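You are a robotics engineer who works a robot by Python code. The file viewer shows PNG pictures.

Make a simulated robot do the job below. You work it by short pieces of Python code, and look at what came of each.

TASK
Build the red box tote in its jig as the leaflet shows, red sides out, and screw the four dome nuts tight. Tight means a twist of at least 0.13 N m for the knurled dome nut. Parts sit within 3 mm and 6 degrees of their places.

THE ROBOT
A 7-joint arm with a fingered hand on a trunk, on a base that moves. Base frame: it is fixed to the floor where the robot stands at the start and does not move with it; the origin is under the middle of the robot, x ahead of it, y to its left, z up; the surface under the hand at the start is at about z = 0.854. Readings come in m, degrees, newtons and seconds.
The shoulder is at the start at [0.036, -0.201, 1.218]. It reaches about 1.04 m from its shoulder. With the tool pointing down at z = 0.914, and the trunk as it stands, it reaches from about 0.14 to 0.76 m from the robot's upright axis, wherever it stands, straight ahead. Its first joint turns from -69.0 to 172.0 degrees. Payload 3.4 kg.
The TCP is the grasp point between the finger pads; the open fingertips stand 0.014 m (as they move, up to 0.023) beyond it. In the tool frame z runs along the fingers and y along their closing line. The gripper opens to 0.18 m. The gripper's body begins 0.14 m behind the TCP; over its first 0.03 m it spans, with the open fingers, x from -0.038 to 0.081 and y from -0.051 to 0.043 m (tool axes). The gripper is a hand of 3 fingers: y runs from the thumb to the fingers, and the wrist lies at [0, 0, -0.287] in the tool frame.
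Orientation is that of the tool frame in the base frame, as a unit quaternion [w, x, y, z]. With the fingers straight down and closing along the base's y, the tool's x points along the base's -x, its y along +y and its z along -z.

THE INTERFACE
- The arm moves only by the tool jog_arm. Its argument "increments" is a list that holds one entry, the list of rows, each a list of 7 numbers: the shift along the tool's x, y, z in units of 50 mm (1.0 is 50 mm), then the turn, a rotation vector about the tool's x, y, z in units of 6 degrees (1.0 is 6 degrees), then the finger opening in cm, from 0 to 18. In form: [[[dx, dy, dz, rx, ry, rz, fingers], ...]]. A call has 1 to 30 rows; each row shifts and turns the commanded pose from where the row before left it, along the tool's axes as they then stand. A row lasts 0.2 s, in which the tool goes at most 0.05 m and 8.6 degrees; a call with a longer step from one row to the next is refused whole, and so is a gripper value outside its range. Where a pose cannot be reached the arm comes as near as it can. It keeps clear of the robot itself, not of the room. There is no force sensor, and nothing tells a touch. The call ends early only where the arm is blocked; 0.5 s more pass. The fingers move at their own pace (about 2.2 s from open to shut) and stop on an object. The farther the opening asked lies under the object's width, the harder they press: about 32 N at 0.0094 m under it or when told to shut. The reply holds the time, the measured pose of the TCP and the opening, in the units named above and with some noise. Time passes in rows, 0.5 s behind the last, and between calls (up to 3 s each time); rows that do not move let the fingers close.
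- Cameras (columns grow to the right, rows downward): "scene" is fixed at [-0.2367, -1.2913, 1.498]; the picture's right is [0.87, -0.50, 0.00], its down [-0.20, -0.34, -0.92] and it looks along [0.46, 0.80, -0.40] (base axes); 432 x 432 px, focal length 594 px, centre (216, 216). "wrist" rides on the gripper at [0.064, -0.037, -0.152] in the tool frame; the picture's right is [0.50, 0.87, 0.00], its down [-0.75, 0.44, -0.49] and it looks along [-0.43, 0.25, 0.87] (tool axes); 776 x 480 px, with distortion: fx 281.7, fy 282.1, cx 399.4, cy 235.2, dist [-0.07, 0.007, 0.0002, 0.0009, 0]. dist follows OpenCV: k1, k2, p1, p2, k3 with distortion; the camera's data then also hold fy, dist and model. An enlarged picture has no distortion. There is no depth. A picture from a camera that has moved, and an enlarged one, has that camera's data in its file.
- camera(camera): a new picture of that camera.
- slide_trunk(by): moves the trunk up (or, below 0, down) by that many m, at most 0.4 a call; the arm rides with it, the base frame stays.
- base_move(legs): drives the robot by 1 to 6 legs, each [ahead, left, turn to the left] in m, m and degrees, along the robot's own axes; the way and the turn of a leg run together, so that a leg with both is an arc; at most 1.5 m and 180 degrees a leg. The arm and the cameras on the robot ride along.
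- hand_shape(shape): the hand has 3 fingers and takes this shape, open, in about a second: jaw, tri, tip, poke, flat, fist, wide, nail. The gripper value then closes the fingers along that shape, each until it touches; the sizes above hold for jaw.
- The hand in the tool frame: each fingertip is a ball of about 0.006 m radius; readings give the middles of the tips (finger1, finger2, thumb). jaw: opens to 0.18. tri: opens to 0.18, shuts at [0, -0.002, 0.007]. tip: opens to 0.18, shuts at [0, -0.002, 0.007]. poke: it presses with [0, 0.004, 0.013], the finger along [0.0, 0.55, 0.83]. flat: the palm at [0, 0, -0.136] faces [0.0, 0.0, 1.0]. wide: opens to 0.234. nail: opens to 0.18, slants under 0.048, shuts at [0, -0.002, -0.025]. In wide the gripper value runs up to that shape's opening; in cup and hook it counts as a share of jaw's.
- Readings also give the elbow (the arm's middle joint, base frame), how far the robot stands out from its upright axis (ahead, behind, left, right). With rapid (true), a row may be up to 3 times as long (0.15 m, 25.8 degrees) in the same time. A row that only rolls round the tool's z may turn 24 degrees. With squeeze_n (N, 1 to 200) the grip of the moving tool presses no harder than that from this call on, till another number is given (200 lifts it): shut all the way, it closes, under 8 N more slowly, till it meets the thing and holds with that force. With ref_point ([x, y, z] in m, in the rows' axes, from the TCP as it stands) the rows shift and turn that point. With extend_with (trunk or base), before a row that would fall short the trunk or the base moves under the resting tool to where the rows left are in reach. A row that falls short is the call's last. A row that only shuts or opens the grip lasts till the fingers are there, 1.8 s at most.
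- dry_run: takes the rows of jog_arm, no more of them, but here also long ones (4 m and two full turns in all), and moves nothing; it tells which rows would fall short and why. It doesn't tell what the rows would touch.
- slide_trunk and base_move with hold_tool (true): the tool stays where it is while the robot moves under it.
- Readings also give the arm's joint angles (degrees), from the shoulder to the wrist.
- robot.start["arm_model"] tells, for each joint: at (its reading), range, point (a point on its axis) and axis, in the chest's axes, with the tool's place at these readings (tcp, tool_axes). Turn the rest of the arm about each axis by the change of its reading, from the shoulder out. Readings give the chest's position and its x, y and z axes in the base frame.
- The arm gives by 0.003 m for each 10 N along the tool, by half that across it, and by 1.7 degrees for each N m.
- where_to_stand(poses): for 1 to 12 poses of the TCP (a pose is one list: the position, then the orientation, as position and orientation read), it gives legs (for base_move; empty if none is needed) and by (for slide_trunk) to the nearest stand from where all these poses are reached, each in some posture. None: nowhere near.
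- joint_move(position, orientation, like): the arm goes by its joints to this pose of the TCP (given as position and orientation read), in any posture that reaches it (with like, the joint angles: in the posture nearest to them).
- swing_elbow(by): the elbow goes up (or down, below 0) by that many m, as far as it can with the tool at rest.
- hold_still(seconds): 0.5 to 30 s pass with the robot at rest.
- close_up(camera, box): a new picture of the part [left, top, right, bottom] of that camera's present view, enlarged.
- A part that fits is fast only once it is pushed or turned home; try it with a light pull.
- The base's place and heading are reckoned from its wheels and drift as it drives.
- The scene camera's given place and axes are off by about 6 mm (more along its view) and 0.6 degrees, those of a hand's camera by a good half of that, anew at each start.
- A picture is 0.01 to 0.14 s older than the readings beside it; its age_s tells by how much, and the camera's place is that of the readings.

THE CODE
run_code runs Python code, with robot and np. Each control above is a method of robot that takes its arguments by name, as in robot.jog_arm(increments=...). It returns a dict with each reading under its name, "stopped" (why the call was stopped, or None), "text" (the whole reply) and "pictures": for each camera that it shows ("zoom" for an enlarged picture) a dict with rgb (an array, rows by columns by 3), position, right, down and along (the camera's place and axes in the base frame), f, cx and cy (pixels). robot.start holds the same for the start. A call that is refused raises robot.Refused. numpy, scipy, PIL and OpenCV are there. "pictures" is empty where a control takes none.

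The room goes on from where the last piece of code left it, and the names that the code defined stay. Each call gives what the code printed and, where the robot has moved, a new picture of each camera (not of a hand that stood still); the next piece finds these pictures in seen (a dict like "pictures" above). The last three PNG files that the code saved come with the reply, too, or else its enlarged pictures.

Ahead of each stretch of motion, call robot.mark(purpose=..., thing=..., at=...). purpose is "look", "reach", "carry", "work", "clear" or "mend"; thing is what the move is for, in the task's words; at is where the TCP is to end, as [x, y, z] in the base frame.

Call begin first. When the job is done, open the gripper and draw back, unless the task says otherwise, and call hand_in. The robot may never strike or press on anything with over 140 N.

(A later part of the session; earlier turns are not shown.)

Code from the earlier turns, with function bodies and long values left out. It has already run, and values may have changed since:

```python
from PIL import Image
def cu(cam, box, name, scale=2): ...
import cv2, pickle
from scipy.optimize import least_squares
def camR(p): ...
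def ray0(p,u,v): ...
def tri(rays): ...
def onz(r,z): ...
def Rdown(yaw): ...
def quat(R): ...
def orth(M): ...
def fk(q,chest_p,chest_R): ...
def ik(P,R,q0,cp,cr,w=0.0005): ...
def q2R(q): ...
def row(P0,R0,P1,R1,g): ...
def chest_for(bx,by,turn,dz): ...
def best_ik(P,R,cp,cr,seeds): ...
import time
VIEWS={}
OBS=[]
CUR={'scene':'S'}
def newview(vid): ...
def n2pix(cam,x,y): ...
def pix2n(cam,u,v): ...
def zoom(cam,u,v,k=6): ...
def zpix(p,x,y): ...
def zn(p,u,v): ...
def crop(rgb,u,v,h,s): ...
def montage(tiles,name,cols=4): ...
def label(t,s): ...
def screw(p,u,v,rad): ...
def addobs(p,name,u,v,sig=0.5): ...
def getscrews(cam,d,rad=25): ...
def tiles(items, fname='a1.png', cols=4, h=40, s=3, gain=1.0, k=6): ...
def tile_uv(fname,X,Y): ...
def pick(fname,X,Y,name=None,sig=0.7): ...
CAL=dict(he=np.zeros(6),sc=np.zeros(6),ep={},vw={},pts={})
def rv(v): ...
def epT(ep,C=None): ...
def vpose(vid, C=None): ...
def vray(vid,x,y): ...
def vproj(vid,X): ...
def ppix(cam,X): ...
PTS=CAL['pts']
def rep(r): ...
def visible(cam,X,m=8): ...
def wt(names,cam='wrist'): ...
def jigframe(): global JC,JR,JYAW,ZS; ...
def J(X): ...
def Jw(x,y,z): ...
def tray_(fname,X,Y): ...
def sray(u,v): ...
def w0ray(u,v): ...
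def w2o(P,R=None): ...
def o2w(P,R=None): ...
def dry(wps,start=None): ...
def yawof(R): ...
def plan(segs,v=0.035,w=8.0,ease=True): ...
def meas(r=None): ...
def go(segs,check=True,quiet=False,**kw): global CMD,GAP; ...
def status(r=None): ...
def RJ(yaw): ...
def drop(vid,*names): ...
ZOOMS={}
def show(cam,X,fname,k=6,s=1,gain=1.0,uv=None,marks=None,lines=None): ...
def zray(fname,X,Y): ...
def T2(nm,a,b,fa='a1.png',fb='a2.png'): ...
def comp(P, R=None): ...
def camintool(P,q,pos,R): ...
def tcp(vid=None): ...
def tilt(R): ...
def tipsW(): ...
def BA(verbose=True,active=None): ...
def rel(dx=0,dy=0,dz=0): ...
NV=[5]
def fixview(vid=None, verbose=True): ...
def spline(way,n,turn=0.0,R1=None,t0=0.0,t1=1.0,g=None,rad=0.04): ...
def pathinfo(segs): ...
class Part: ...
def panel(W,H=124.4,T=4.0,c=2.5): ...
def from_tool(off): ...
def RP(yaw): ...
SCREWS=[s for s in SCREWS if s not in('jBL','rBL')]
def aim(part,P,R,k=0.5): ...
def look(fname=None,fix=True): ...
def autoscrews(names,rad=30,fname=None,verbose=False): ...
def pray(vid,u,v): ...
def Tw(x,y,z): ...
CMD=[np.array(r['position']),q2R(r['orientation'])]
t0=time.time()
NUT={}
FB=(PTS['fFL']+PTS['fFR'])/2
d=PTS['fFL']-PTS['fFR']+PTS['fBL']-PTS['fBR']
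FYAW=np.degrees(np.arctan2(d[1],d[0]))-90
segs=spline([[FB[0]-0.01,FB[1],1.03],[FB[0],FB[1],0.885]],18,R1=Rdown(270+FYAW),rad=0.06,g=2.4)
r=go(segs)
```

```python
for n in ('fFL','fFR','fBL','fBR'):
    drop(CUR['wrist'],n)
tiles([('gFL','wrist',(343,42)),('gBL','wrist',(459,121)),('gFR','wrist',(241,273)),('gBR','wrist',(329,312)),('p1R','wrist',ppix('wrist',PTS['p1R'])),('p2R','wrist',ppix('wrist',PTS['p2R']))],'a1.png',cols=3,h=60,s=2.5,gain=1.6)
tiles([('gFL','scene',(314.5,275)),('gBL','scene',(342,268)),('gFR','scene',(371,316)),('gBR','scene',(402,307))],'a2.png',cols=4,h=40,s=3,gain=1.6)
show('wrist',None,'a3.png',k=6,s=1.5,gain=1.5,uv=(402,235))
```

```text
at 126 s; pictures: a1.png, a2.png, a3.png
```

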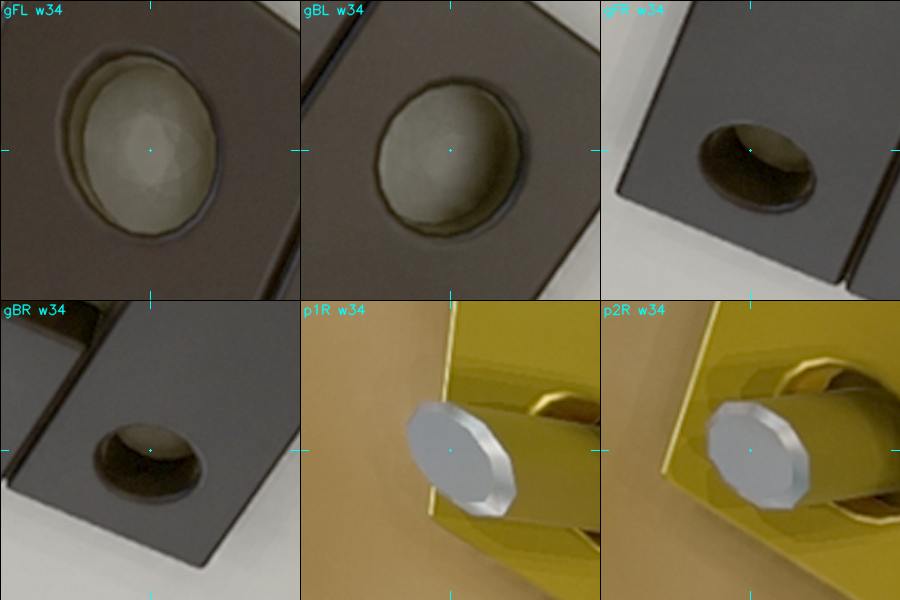

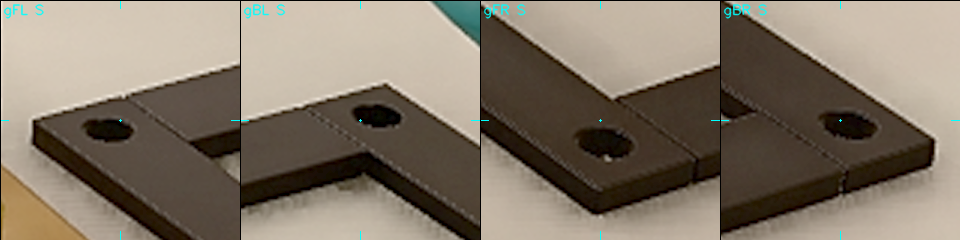

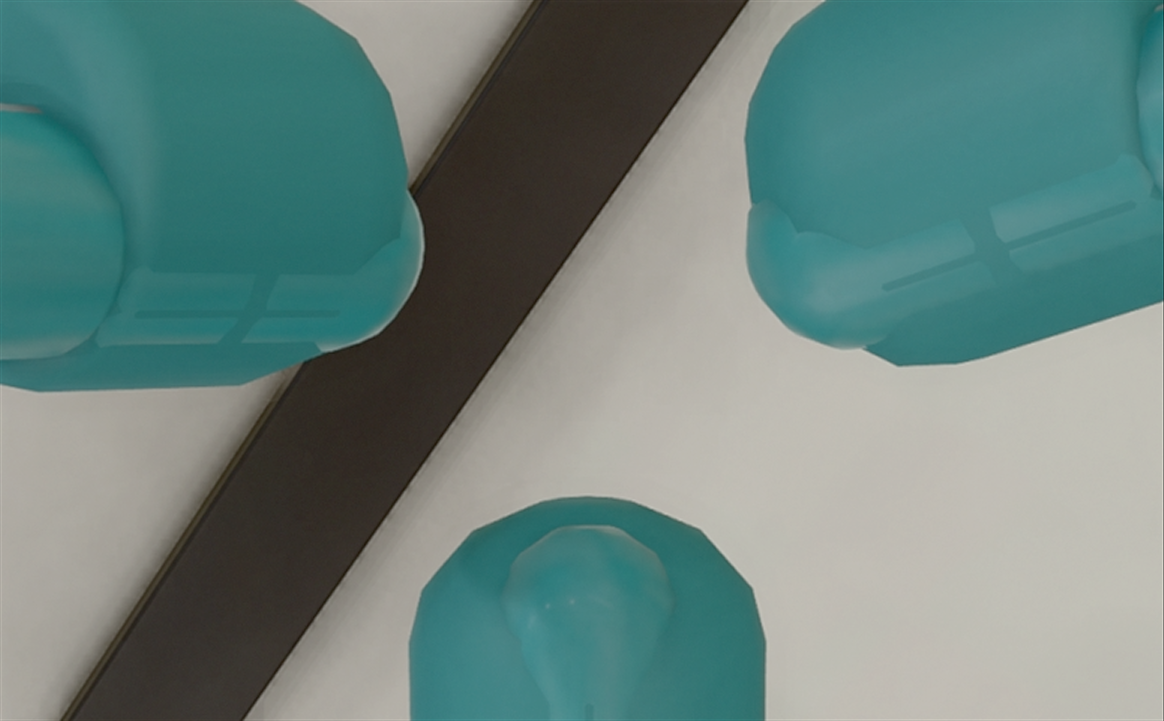

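```python
pick('a1.png',456,459,sig=1.2);pick('a1.png',756,455,sig=1.2);fixview()
# frame model: a along its length (tool x), n across (toward the thumb), h up; origin in the middle, on its top face
fm=Part({'FL':(96,41,0),'FR':(-96,41,0),'BL':(96,-41,0),'BR':(-96,-41,0)},[],[0.6,-0.47,0.8498],rv([0,0,np.pi/2]));fm.key=['FL','FR','BL','BR']
for xy,k in [((139,144),'FL'),((451,158),'BL'),((758,167),'FR'),((149,464),'BR')]: fm.pick('a1.png',*xy,k,1.2)
for xy,k in [((108,129),'FL'),((376,116),'BL'),((606,143),'FR'),((851,125),'BR')]: fm.pick('a2.png',*xy,k,0.7)
fm.fit(0.05,20);print(fm.P,[fm.w(k) for k in fm.key])
p,s=ZOOMS['a3.png']
Rl=fm.R
for a in [(540,0),(747,0),(62,720),(243,720)]: X=onz(zray('a3.png',*a),0.8498);print(((X-fm.P)@Rl*1000).round(1))
for a in [(617,192),(840,285)]: X=onz(tray_('a1.png',*a),0.8498);print('corner',((X-fm.P)@Rl*1000).round(1))
for a in [(58,130),(220,158)]: X=onz(tray_('a1.png',*a),0.8498);print('hole',((X-fm.P)@Rl*1000).round(1))
a,b=tray_('a2.png',597,192),tray_('a2.png',597,213);X=onz(a,0.8498);t=((X-b[0])[:2]@b[1][:2])/(b[1][:2]@b[1][:2]);print('table z',b[0]+t*b[1])
```

```text
w34 corr [ 0.75 -0.11  0.67 -0.01 -0.03  0.  ] {'tBR': [0.4, 0.5], 'p1R': [0.5, -0.5], 'p2R': [-1.3, -0.5]} 
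  tcp [ 303.3 -403.6  883.9] yaw -83.17 tilt [ 0.06 -0.23] | cmd [ 302.1 -403.8  885. ] -83.26 [-0.  0.]
fit [('w34', 'FL', [0.1, 1.3]), ('w34', 'BL', [-2.1, 0.5]), ('w34', 'FR', [0.6, -1.2]), ('w34', 'BR', [0.1, -1.9]), ('S', 'FL', [0.2, -0.2]), ('S', 'BL', [0.1, -0.8]), ('S', 'FR', [0.2, -2.1]), ('S', 'BR', [-0.9, -2.1])] 
 moved [-18.  -15.9   0.2] [-0.05 -0.01 -2.66] sd [0.08 0.08 0.13 0.08 0.19 0.04]
 part at [ 268.6 -440.   850. ] yaw 94.52 tiltY -0.00 tiltX -0.05 {'FL': [220.2, -347.6, 849.9], 'FR': [235.3, -539.0, 850.1], 'BL': [301.9, -341.1, 849.9], 'BR': [317.0, -532.5, 850.1]}
[ 0.5802 -0.4835  0.85  ] [array([ 0.5437, -0.3857,  0.8499]), array([ 0.5348, -0.5775,  0.8501]), array([ 0.6256, -0.3895,  0.8499]), array([ 0.6167, -0.5813,  0.8501])]
[ 33.9 -34.1  -0.1]
[ 42.6 -48.   -0.1]
[-50.3 -33.8  -0.2]
[-41.4 -48.1  -0.2]
corner [-103.    47.8   -0.3]
corner [-103.    34.2   -0.3]
hole [94.8 44.2 -0.1]
hole [97.5 38.  -0.1]
table z [ 0.5268 -0.5849  0.8472]
at 126 s; pictures: none, as the robot has not moved
```

```python
FYAW=np.degrees(np.arctan2(fm.R[1,0],fm.R[0,0]))-90
Rg=Rdown(270+FYAW);G=fm.w((0,-41,0))+Rg@np.array([0,0.0045,0]);print(G,FYAW)
Pa,Ra=tcp();Pw,Rw=o2w(*CMD);err=(Pa-Pw)*[0.6,0.6,0]
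robot.mark(purpose='reach',thing='top frame',at=w2o([G[0],G[1],0.829]).tolist())
segs=spline([np.array([G[0],G[1],0.868])-err,np.array([G[0],G[1],0.843])-err],9,R1=Rg,t1=0.6,rad=0.012,g=3.8);pathinfo(segs)
r=go(segs)
look()
show('scene',G+[0,0,0.015],'a1.png',k=6,s=2,gain=1.3,marks=tipsW())
show('wrist',None,'a2.png',k=3,s=1.5,gain=1.3,uv=(400,235),marks=tipsW())
```

```text
[ 0.6256 -0.4856  0.85  ] -2.656789953984415
rows 9 max step 10.340697929837859 max turn 0.41185136021708046
[([303, -406, 884], -84), ([304, -410, 882], -84), ([306, -417, 878], -84), ([309, -425, 874], -85), ([312, -433, 868], -85), ([313, -436, 858], -85), ([313, -437, 850], -85), ([313, -437, 845], -85), ([313, -437, 843], -85)]
t 128.0 jig [ 313.5 -436.4  841.1] yaw -85.37 err mm [ 0.2  0.2 -1.9] err deg [-0.32 -0.03  0.11] gap 0.0378 q [71.4, 42.8, -94.0, 54.1, -92.1, 68.1, -165.1] 
   tips [[21.8, 12.4, -25.3], [-22.4, 12.2, -24.4], [-0.1, -25.5, -25.1]] base [-0.0011, -0.1424, -0.3] chest [0.0054, -0.149, 1.3658]
w35 corr [ 0.13 -0.25  0.04 -0.01 -0.    0.  ] {'tBR': [-0.0, 0.0]} 
  tcp [ 315.  -436.1  841.2] yaw -85.5 tilt [ 0.12 -0.2 ] | cmd [ 313.3 -436.6  843. ] -85.48 [-0.  0.]
at 128 s; pictures: scene, wrist, a1.png, a2.png
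```

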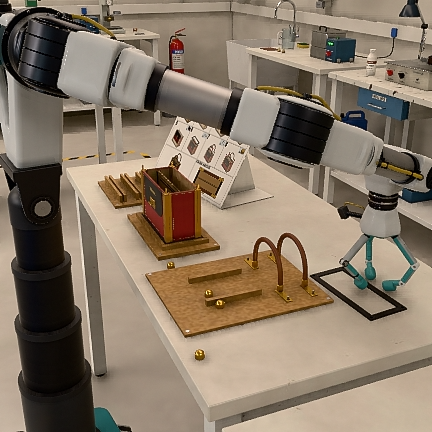

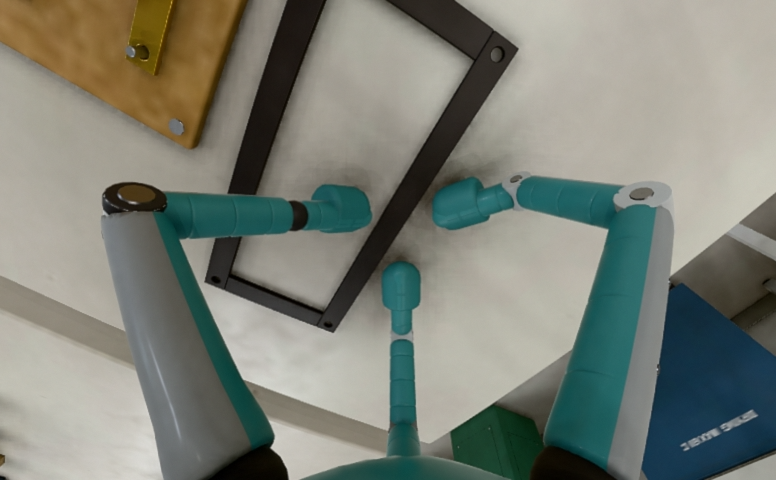

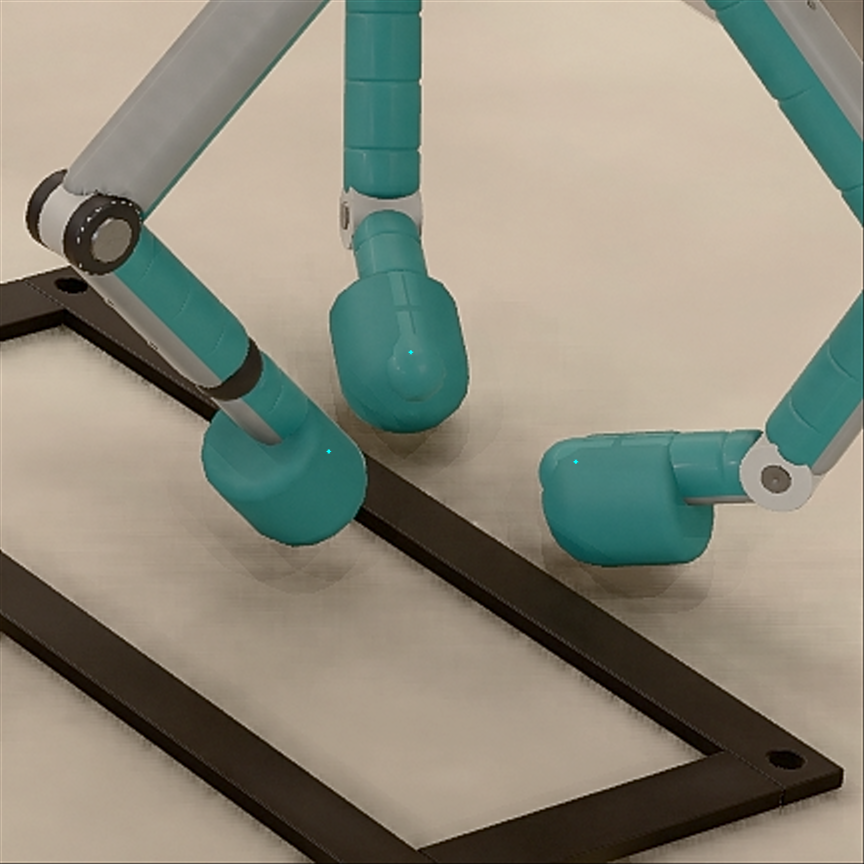

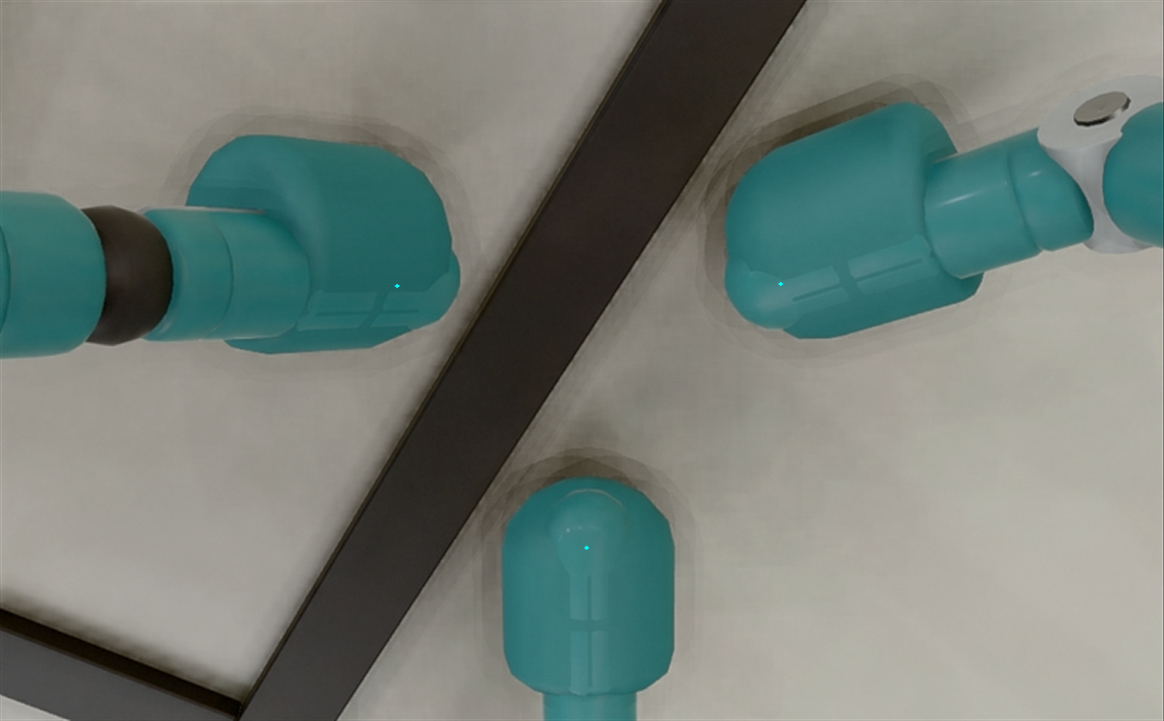

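```python
print([((t-fm.P)@fm.R*1000).round(1) for t in tipsW()])
r=go([dict(P=rel(0,0,-8),n=4,ease=False)])
look()
print([((t-fm.P)@fm.R*1000).round(1) for t in tipsW()])
show('scene',G+[0,0,0.015],'a1.png',k=6,s=2,gain=1.3,marks=tipsW())
```

```text
[array([ 22.2, -58.9,  16.5]), array([-22. , -58.7,  15.8]), array([  0.3, -21. ,  16.3])]
t 129.2 jig [ 313.  -436.7  834.6] yaw -85.37 err mm [-0.3 -0.2 -0.4] err deg [-0.32 -0.03  0.11] gap 0.0378 q [70.7, 42.4, -94.0, 53.2, -92.1, 67.5, -165.6] 
   tips [[21.8, 12.4, -25.3], [-22.4, 12.2, -24.4], [-0.1, -25.5, -25.1]] base [-0.0011, -0.1424, -0.3] chest [0.0054, -0.149, 1.3658]
w36 corr [ 0.58  0.38 -0.59  0.01 -0.02  0.  ] {'tBR': [0.0, -0.0]} 
  tcp [ 313.8 -436.4  832.3] yaw -85.27 tilt [ 0.09 -0.17] | cmd [ 313.3 -436.6  835. ] -85.48 [-0.  0.]
[array([ 22. , -57.7,   7.6]), array([-22.2, -57.6,   6.8]), array([ -0. , -19.8,   7.4])]
at 129 s; pictures: scene, wrist, a1.png
```

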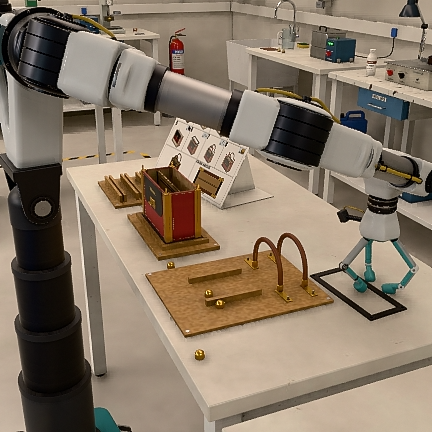

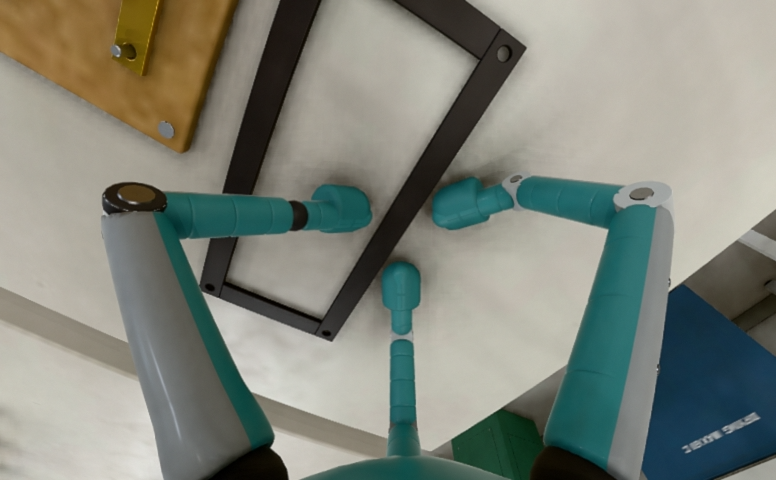

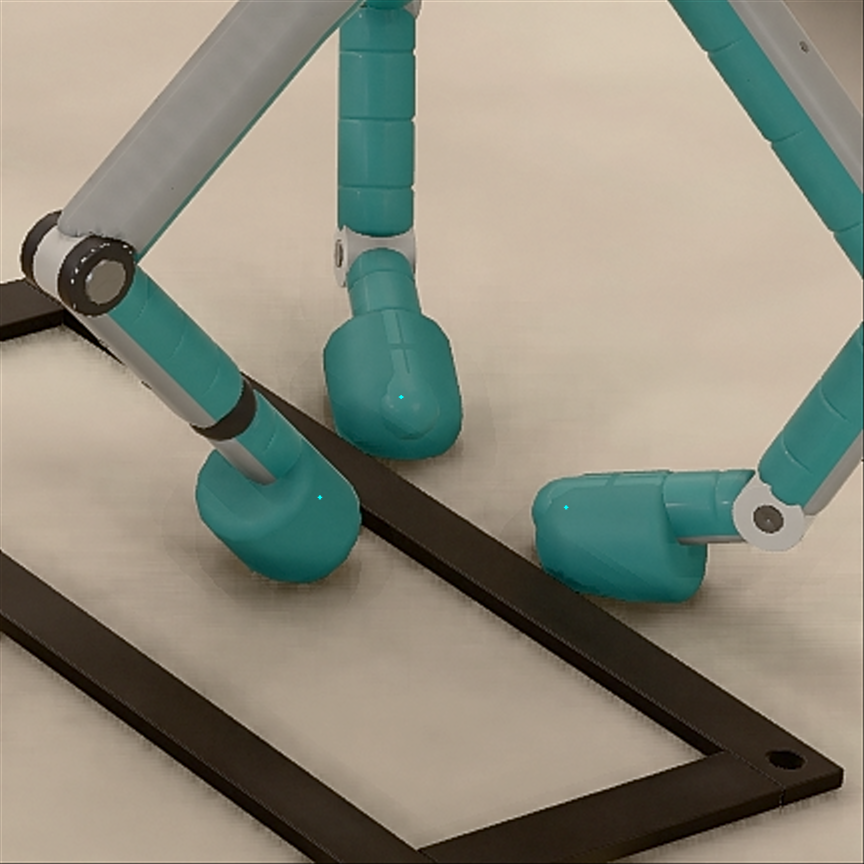

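```python
r=go([dict(P=rel(0.5,0,-5.8),n=3,ease=False)])
look()
tiles([('p2R','wrist',ppix('wrist',PTS['p2R']))]+[(k,'wrist',ppix('wrist',fm.w(k))) for k in ('BL','BR','FR')],'a2.png',cols=4,h=70,s=2,gain=1.5)
print([((t-fm.P)@fm.R*1000).round(1) for t in tipsW()])
show('scene',G+[0,0,0.015],'a1.png',k=6,s=2,gain=1.3,marks=tipsW())
```

```text
t 130.1 jig [ 314.  -437.3  831.2] yaw -85.37 err mm [ 0.2 -0.7  2. ] err deg [-0.25  0.06  0.11] gap 0.0389 q [70.3, 41.8, -93.9, 52.0, -91.9, 67.4, -166.3] 
   tips [[21.8, 12.4, -25.3], [-22.4, 12.2, -24.4], [0.3, -24.8, -26.3]] base [-0.0011, -0.1424, -0.3] chest [0.0043, -0.1469, 1.3651]
w37 corr [ 0.12  0.22 -0.19  0.01 -0.   -0.  ] {'tBR': [0.0, -0.0]} 
  tcp [ 315.1 -436.8  829.9] yaw -85.4 tilt [ 0.04 -0.18] | cmd [ 313.8 -436.6  829.2] -85.48 [-0.  0.]
[array([ 21.5, -58.9,   5.2]), array([-22.7, -58.8,   4.4]), array([ -0. , -21.8,   6.2])]
at 130 s; pictures: scene, wrist, a2.png, a1.png
```

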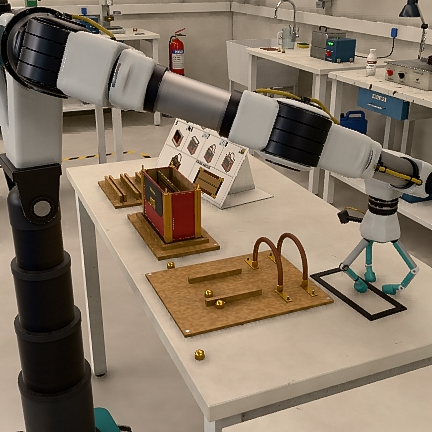

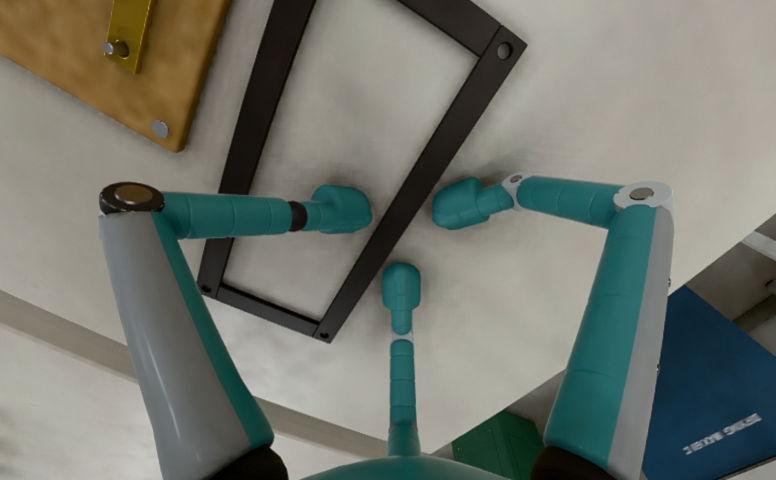

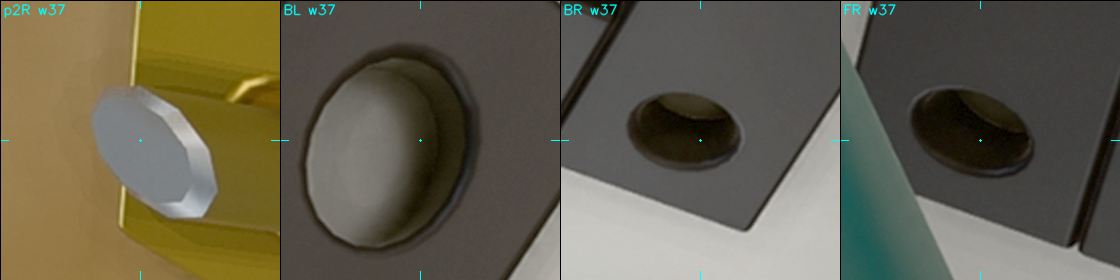

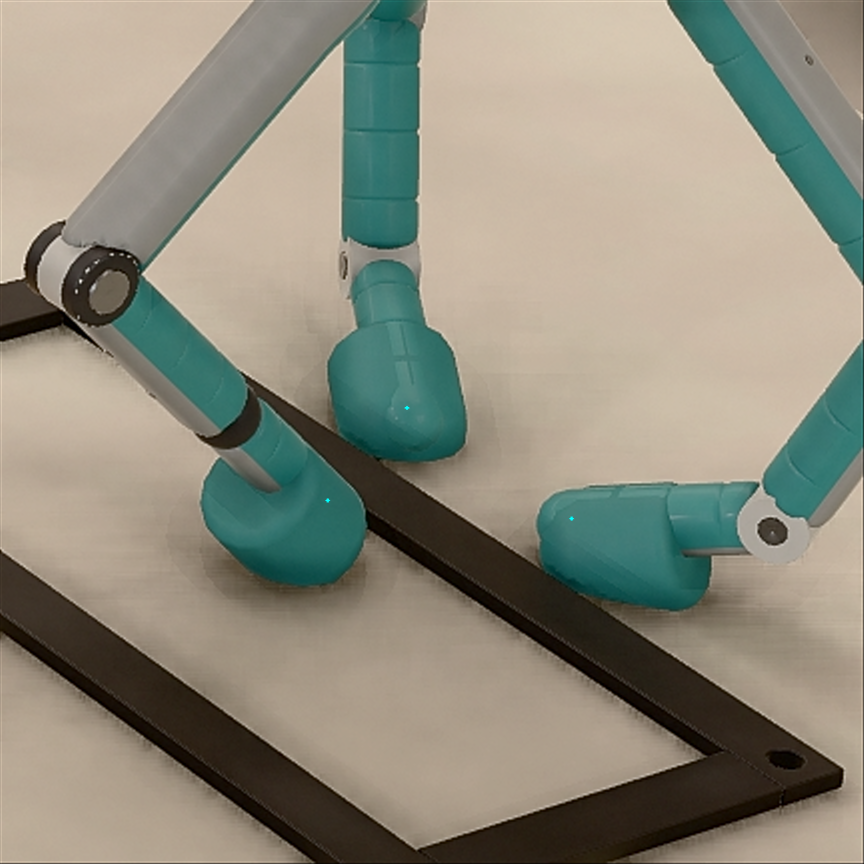

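```python
A=VIEWS['w36']['rgb'].astype(np.float32);B=VIEWS['w37']['rgb'].astype(np.float32)
def teal(I): return np.clip((I[...,1]-I[...,0]-10)/25,0,1)
for nm,(x0,y0,x1,y1) in {'thumb':(305,170,385,245),'f1':(425,165,500,240),'f2':(375,250,430,320),'f1 mid':(520,165,600,235),'th mid':(190,180,285,245)}.items():
    a,b=teal(A)[y0:y1,x0:x1],teal(B)[y0:y1,x0:x1]
    w=np.eye(2,3,dtype=np.float32)
    try:
        _,w=cv2.findTransformECC(a,b,w,cv2.MOTION_TRANSLATION,(3,100,1e-6));print(nm,w[:,2])
    except Exception as e: print(nm,'fail')
Image.fromarray(np.clip(128+(B-A)*3,0,255).astype(np.uint8)[120:400,90:700]).resize((1220,560)).save('a1.png')
```

```text
thumb [-0.218   0.7002]
f1 [0.0427 0.0379]
f2 [0.0146 0.4644]
f1 mid [-0.3592 -0.1146]
th mid [0.2429 0.3886]
at 130 s; pictures: a1.png
```

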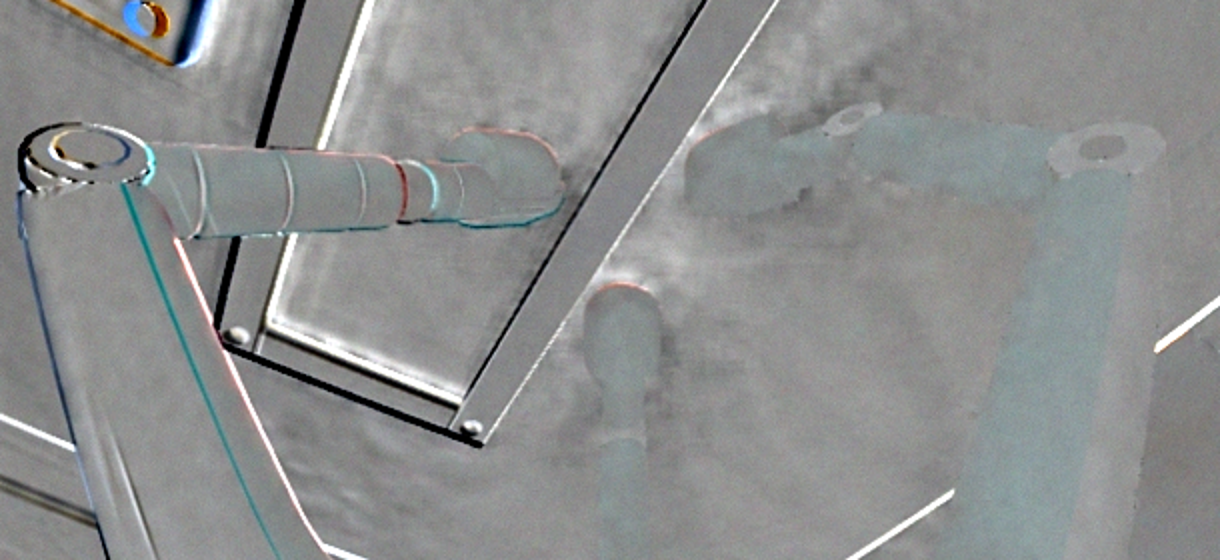

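```python
r=go([dict(P=rel(0,0,-0.8),n=1),dict(g=0,n=1),dict(g=0,n=1)],squeeze_n=5)
look()
print([((t-fm.P)@fm.R*1000).round(1) for t in tipsW()])
show('scene',G+[0,0,0.015],'a1.png',k=6,s=2,gain=1.3,marks=tipsW()+[fm.w(k) for k in fm.key])
show('wrist',None,'a2.png',k=3,s=1.5,gain=1.3,uv=(400,235),marks=tipsW())
```

```text
t 131.8 jig [ 314.8 -436.2  831.6] yaw -85.37 err mm [1.  0.4 3.2] err deg [-0.14 -0.18  0.11] gap 0.0152 q [70.3, 41.7, -93.8, 51.8, -91.8, 67.2, -166.4] 
   tips [[7.0, 5.5, -25.0], [-7.7, 5.0, -25.0], [-0.6, -17.9, -26.2]] base [-0.0011, -0.1424, -0.3] chest [0.0046, -0.1465, 1.365]
w38 corr [ 0.59 -0.5  -0.16 -0.01 -0.01  0.01] {'tBR': [0.0, 0.0]} 
  tcp [ 316.  -436.5  829. ] yaw -85.43 tilt [ 0.16 -0.05] | cmd [ 313.8 -436.6  828.4] -85.48 [-0.  0.]
[array([  6.8, -53. ,   4.1]), array([ -7.9, -52.5,   4.1]), array([ -0.8, -29.6,   5.2])]
at 132 s; pictures: scene, wrist, a1.png, a2.png
```

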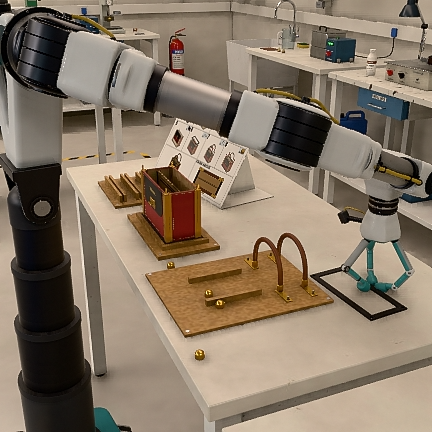

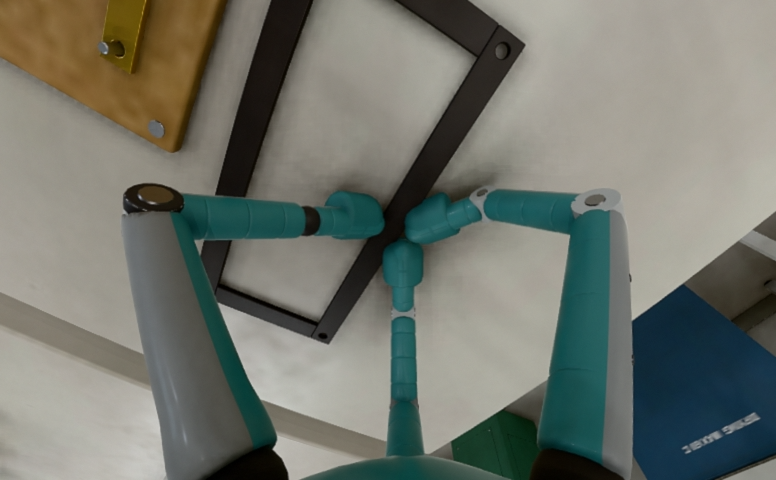

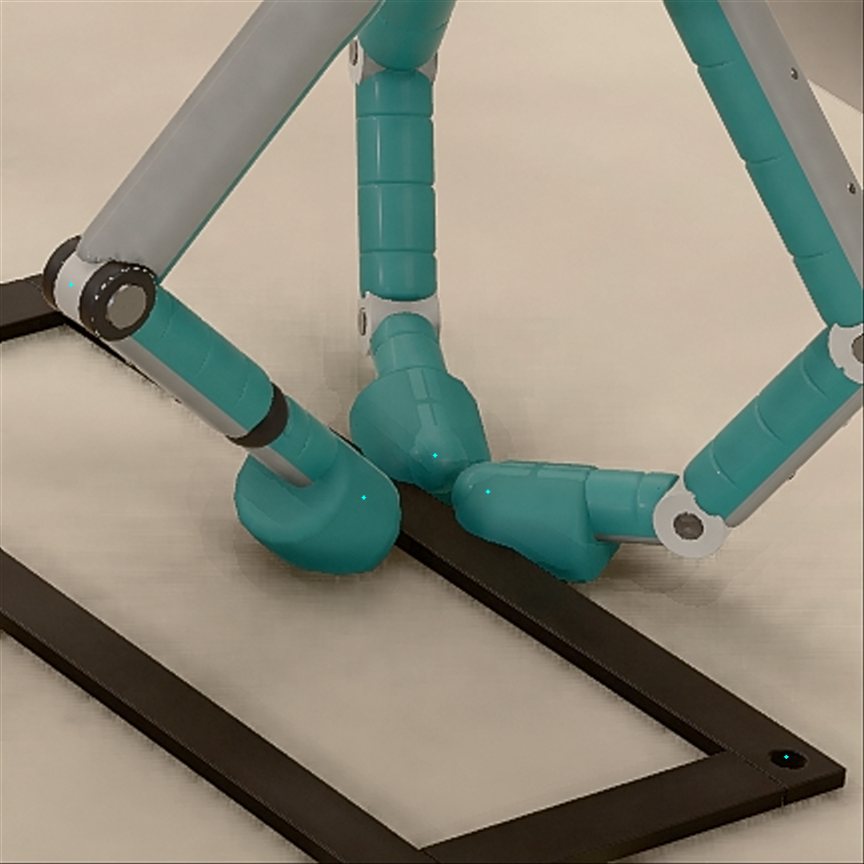

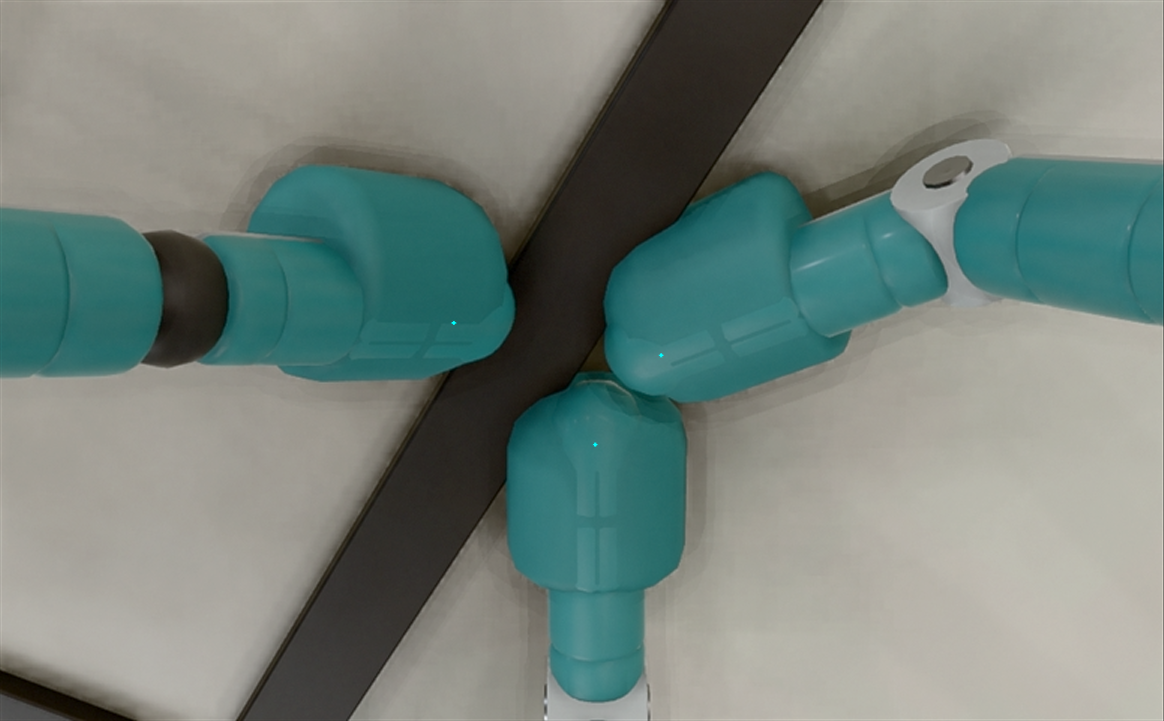

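```python
fm.attach()
robot.mark(purpose='carry',thing='top frame',at=w2o(Tw(45.5,0,978)).tolist())
r=go([dict(P=rel(0,0,4),n=1),dict(P=rel(0,0,20),n=2,ease=False)])
look();fm.follow()
show('scene',fm.P,'a1.png',k=4,s=2,gain=1.3,marks=tipsW()+[fm.w(k) for k in fm.key])
```

```text
t 133.1 jig [ 315.4 -437.5  848.9] yaw -85.53 err mm [ 1.7 -1.   0.5] err deg [-0.07 -0.09 -0.05] gap 0.0089 q [72.3, 43.0, -95.2, 54.3, -91.1, 68.0, -165.2] 
   tips [[3.8, 1.0, -25.0], [-5.1, 0.9, -26.5], [0.7, -12.3, -27.0]] base [-0.0011, -0.1424, -0.3] chest [0.0068, -0.1486, 1.3677]
w39 corr [ 0.97 -0.18 -0.48  0.   -0.02  0.01] {'tBR': [0.1, 0.0]} 
  tcp [ 315.4 -436.6  846.5] yaw -85.39 tilt [ 0.12 -0.12] | cmd [ 313.8 -436.6  848.4] -85.48 [-0.  0.]
at 133 s; pictures: scene, wrist, a1.png
```

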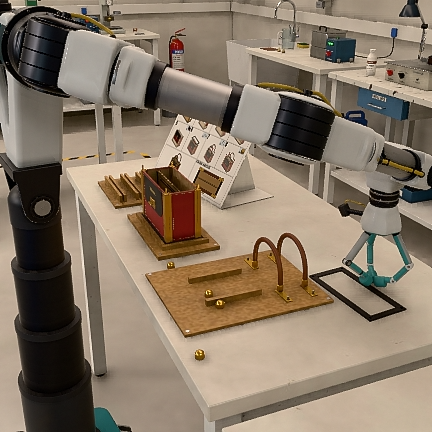

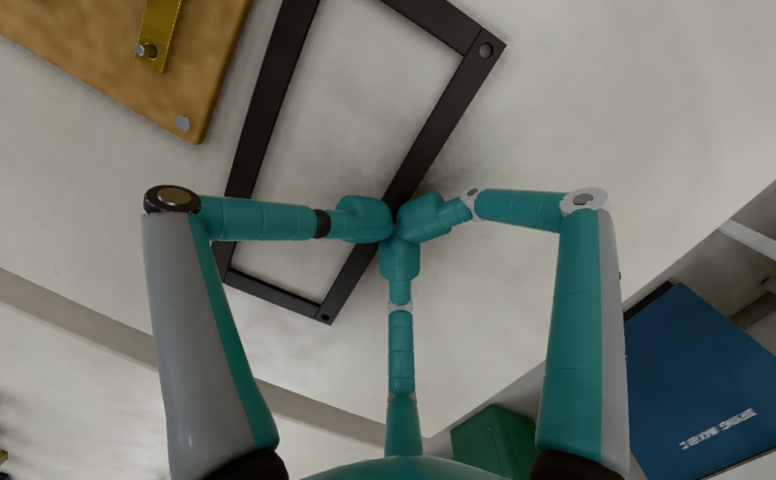

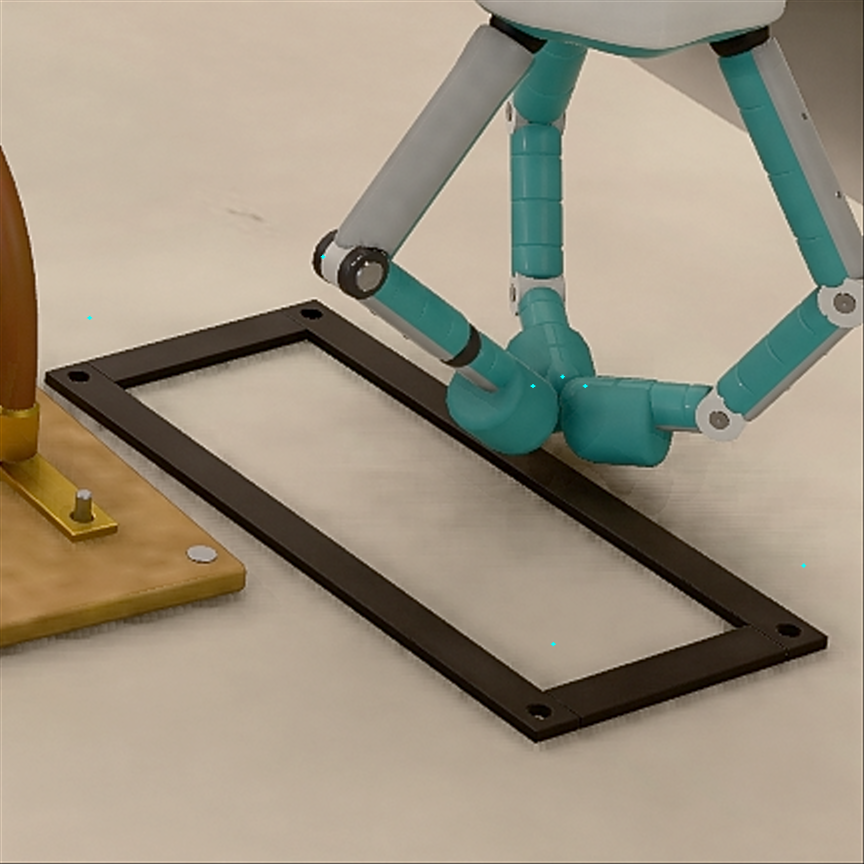

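```python
fm.P=np.array([0.5802,-0.4835,0.85]);fm.R=rv([0,0,np.radians(90-2.66)]);fm.obs=[]
fm.tiles([(k,'scene') for k in fm.key]+[('BL','wrist'),('BR','wrist')],'a1.png',cols=3,h=55,sc=3,gain=1.6)
robot.mark(purpose='mend',thing='top frame',at=w2o([0.599,-0.4845,0.861]).tolist())
```

```text
at 133 s; pictures: a1.png
```

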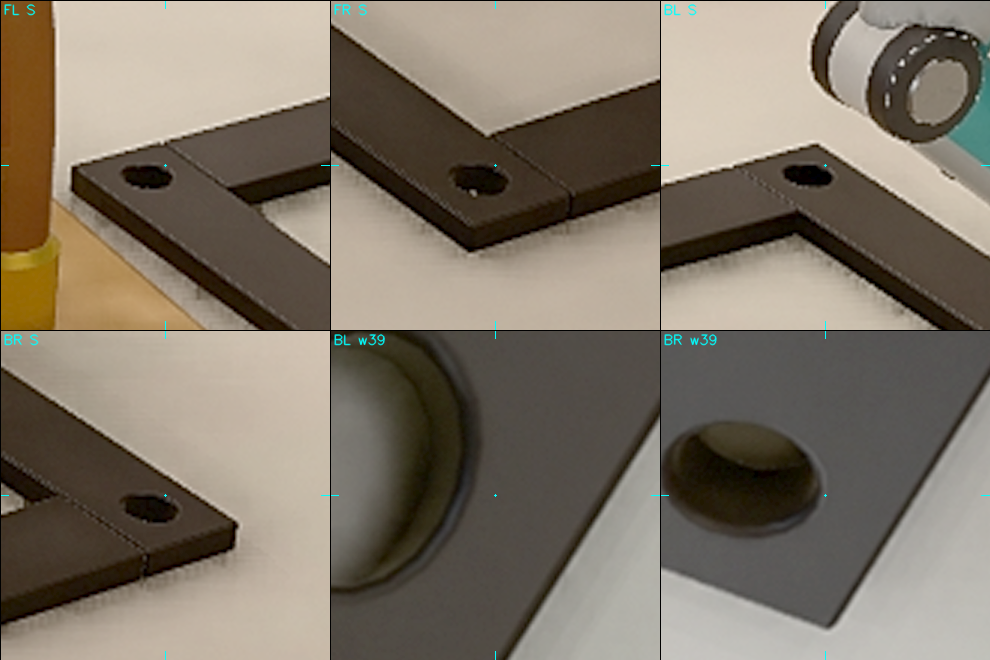

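```python
for xy,k in [((146,175),'FL'),((479,180),'FR'),((807,174),'BL'),((149,509),'BR')]: fm.pick('a1.png',*xy,k,0.7)
fm.pick('a1.png',744,480,'BR',2.0)
def flatfit(part,z):
    P0,R0=part.P.copy(),part.R.copy()
    def f(x):
        part.P=np.array([P0[0]+x[0],P0[1]+x[1],z]);part.R=rv([0,0,x[2]])@R0
        return np.concatenate([(np.array(vproj(o[0],part.w(o[1])))-o[2:4])/o[4] for o in part.obs])
    q=least_squares(f,np.zeros(3),x_scale=1e-3);f(q.x);print('res',q.fun.round(1),'moved',q.x*[1000,1000,57.3]);part.info()
flatfit(fm,0.8499)
FYAW=np.degrees(np.arctan2(fm.R[1,0],fm.R[0,0]))-90;Rg=Rdown(270+FYAW)
# thumb ball 8.6 mm from the near edge, opening 140 mm (tip radius 76 mm)
G=fm.w((0,48+8.6-76,0));print(G,FYAW,'thumb at',J(G+Rg@np.array([0,-0.076,0])))
r=go([dict(P=np.array([G[0]+0.012,G[1],0.885]),R=Rg,n=4)],quiet=True)
r=robot.hand_shape(shape='jaw');rep(r);GAP=18.0
r=go([dict(P=np.array([G[0]-0.0012,G[1],0.873]),R=Rg,g=14.0,n=6)],squeeze_n=15)
look()
tiles([('p2R','wrist',ppix('wrist',PTS['p2R']))]+[(k,'wrist',ppix('wrist',fm.w(k))) for k in ('FL','BL','BR','FR') if visible('wrist',fm.w(k))],'a2.png',cols=3,h=70,s=2,gain=1.5)
print([((t-fm.P)@fm.R*1000).round(1) for t in tipsW()],J(tipsW()[2]))
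show('scene',fm.P,'a1.png',k=4,s=2,gain=1.3,marks=tipsW()+[fm.w(k) for k in fm.key])
```

```text
res [ 0.2  0.6 -0.2 -0.6  0.1  0.6  0.1 -0.8 -0.3  0.1] moved [-3.5735 -0.9579  0.1011]
 part at [ 265.2 -441.4  849.9] yaw 94.62 tiltY 0.00 tiltX -0.00 {'FL': [216.6, -349.0, 849.9], 'FR': [232.1, -540.4, 849.9], 'BL': [298.3, -342.4, 849.9], 'BR': [313.8, -533.8, 849.9]}
[ 0.596  -0.4853  0.8499] -2.5589410787893314 thumb at [ 208.7736 -445.9736  849.9   ]
{'clock': 135.6, 'position': [0.6094, -0.488, 0.8821], 'orientation': [0.001, 0.725, 0.689, 0.0], 'finger_gap': 0.177, 'joint angles': [75.3, 47.7, -95.2, 63.2, -92.3, 70.9, -161.0], 'robot x, y, heading': [-0.0012, -0.1424, -0.3], 'stopped': None} tips [[0.0826, 0.0469, 0.0075], [-0.0825, 0.0485, 0.0085], [-0.0003, -0.0901, 0.009]] chest [0.0066, -0.1489, 1.3677]
t 137.3 jig [ 282.8 -440.6  872.8] yaw -85.53 err mm [-0.6 -0.6 -0.2] err deg [-0.07 -0.09 -0.15] gap 0.1403 q [74.3, 49.0, -95.6, 65.7, -93.0, 69.6, -159.6] 
   tips [[65.7, 38.2, 7.5], [-65.7, 39.0, 6.6], [0.0, -75.4, 7.7]] base [-0.0011, -0.1424, -0.3] chest [0.0065, -0.1489, 1.3677]
w40 corr [0. 0. 0. 0. 0. 0.] {} 
  tcp [ 283.2 -441.2  872.5] yaw -85.44 tilt [ 0.12 -0.1 ] | cmd [ 283.3 -440.   873. ] -85.38 [0. 0.]
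[array([ 64.4, -56.3,  15. ]), array([-67. , -57. ,  16.2]), array([-1.2, 57.4, 14.7])] [ 208.0999 -447.2582  864.643 ]
at 137 s; pictures: scene, wrist, a2.png, a1.png
```

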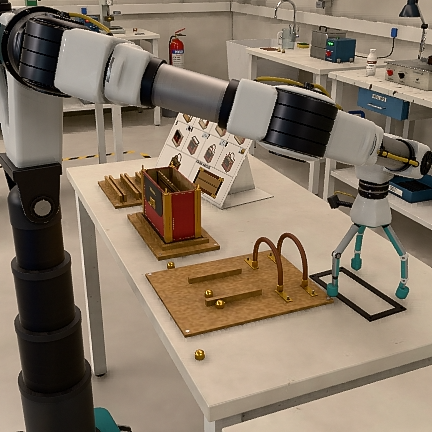

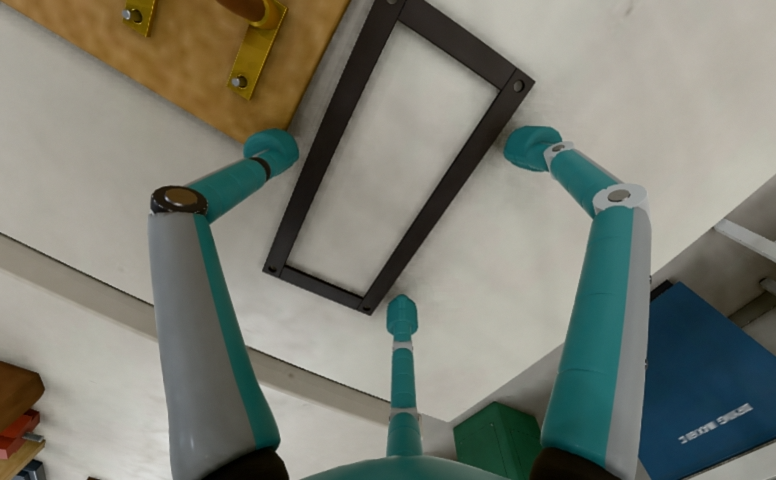

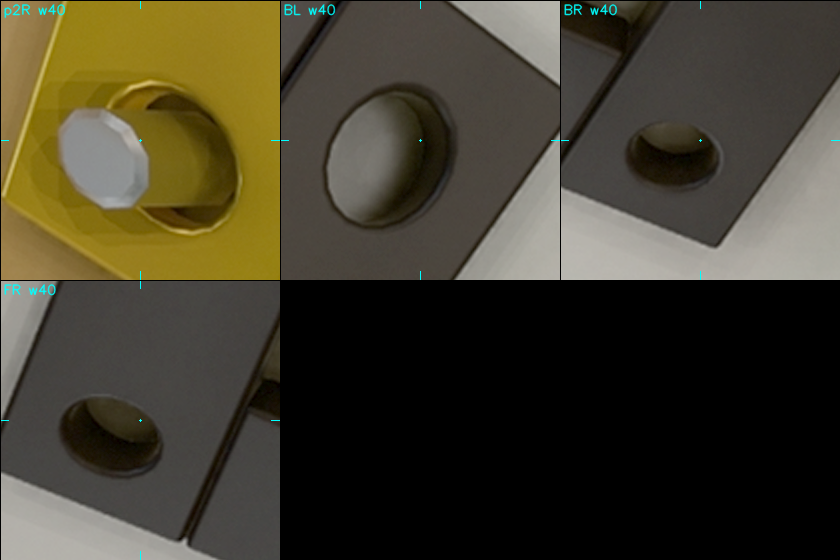

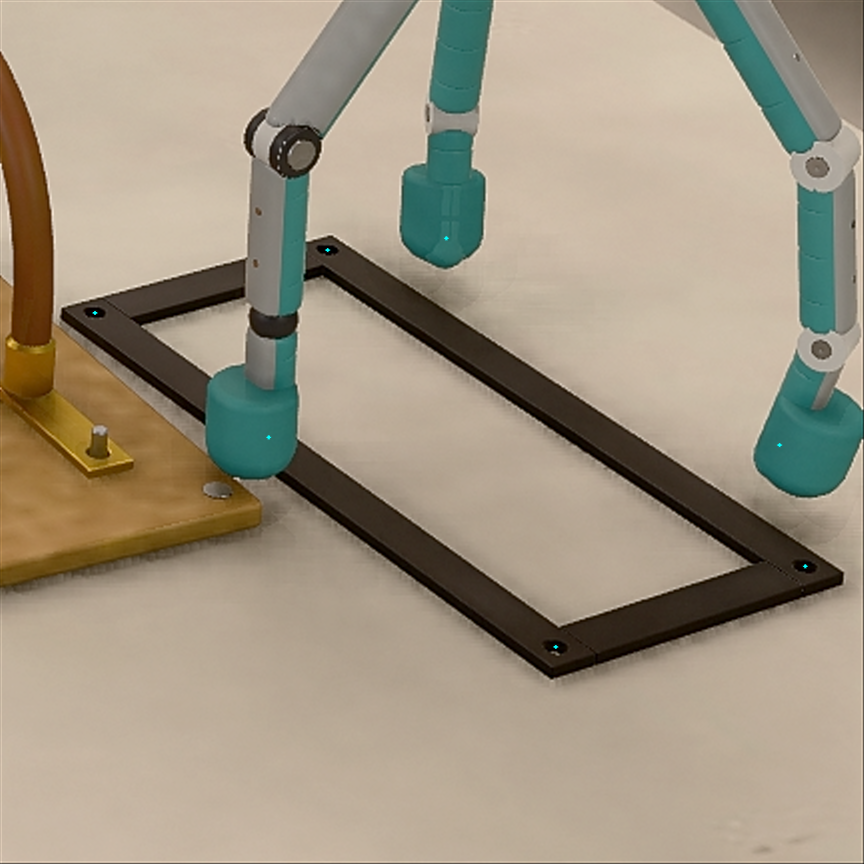

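```python
def tmpfix(fname,items,part=None):
    # items: (X,Y,name) ; names of the part's points are used as passing landmarks
    vid=CUR['wrist']
    for X,Y,k in items:
        nm=k
        if part is not None and k in part.m: nm='tmp'+k;PTS[nm]=part.w(k)
        pick(fname,X,Y,nm,1.2)
    fixview()
    OBS[:]=[o for o in OBS if not o[1].startswith('tmp')]
    for k in [k for k in PTS if k.startswith('tmp')]: del PTS[k]
tmpfix('a2.png',[(100,159,'p2R'),(392,156,'BL'),(674,156,'BR'),(111,436,'FR')],fm)
print([((t-fm.P)@fm.R*1000).round(1) for t in tipsW()],J(tipsW()[2]))
```

```text
w40 corr [ 1.1   1.4  -0.88  0.01 -0.02  0.01] {'p2R': [0.1, -0.9], 'tmpBL': [-0.5, 0.3], 'tmpBR': [0.6, 0.2], 'tmpFR': [0.4, 0.3]} 
  tcp [ 284.2 -439.7  871.6] yaw -85.43 tilt [ 0.14 -0.09] | cmd [ 283.3 -440.   873. ] -85.38 [0. 0.]
[array([ 65.9, -57.4,  14.2]), array([-65.5, -58.1,  15.3]), array([ 0.2, 56.3, 13.8])] [ 209.086  -445.7067  863.7401]
at 137 s; pictures: none, as the robot has not moved
```

```python
r=go([dict(P=rel(-0.3,0,-13.5),n=5)])
look();print([((t-fm.P)@fm.R*1000).round(1) for t in tipsW()])
zc=tcp()[0][2]*1000
if not r['stopped']:
    r=go([dict(P=rel(0,0,-0.8),g=0,n=1),dict(P=rel(0,0,-2.0),n=2,ease=False),dict(g=0,n=1)],squeeze_n=15)
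    look();print([((t-fm.P)@fm.R*1000).round(1) for t in tipsW()])
    tiles([('p2R','wrist',ppix('wrist',PTS['p2R']))]+[(k,'wrist',ppix('wrist',fm.w(k))) for k in ('FL','BL','BR','FR') if visible('wrist',fm.w(k))],'a2.png',cols=4,h=70,s=2,gain=1.5)
    show('scene',fm.P,'a1.png',k=4,s=2,gain=1.3,marks=tipsW()+[fm.w(k) for k in fm.key])
```

```text
t 138.8 jig [ 283.2 -439.9  862.8] yaw -85.37 err mm [0.1 0.1 3.3] err deg [ 0.03 -0.32  0.01] gap 0.1393 q [73.2, 48.4, -95.4, 64.4, -92.9, 68.6, -160.2] 
   tips [[65.9, 36.1, 6.8], [-66.9, 38.9, 7.2], [0.5, -76.7, 6.8]] base [-0.0011, -0.1424, -0.3] chest [0.0038, -0.1481, 1.367]
w41 corr [0. 0. 0. 0. 0. 0.] {} 
  tcp [ 284.6 -439.8  862. ] yaw -85.44 tilt [0.27 0.1 ] | cmd [ 283.  -440.   859.5] -85.38 [0. 0.]
[array([ 65.9, -55.7,   5.6]), array([-66.9, -58.4,   5. ]), array([ 0.6, 57.2,  4.9])]
t 140.3 jig [ 284.5 -438.4  863.7] yaw -85.37 err mm [1.5 1.6 6.2] err deg [ 0.02 -0.16  0.01] gap 0.1264 q [73.2, 48.1, -95.4, 63.8, -92.7, 68.7, -160.5] 
   tips [[60.7, 34.9, 7.2], [-60.0, 33.7, 6.9], [-0.6, -70.6, 6.9]] base [-0.0012, -0.1424, -0.3] chest [0.0023, -0.1473, 1.3664]
w42 corr [0. 0. 0. 0. 0. 0.] {} 
  tcp [ 286.1 -437.7  862.8] yaw -85.48 tilt [0.21 0.06] | cmd [ 283.  -440.   857.5] -85.38 [0. 0.]
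[array([ 62.7, -56.2,   5.9]), array([-58. , -54.8,   6.1]), array([ 1.6, 49.4,  5.7])]
at 140 s; pictures: scene, wrist, a2.png, a1.png
```

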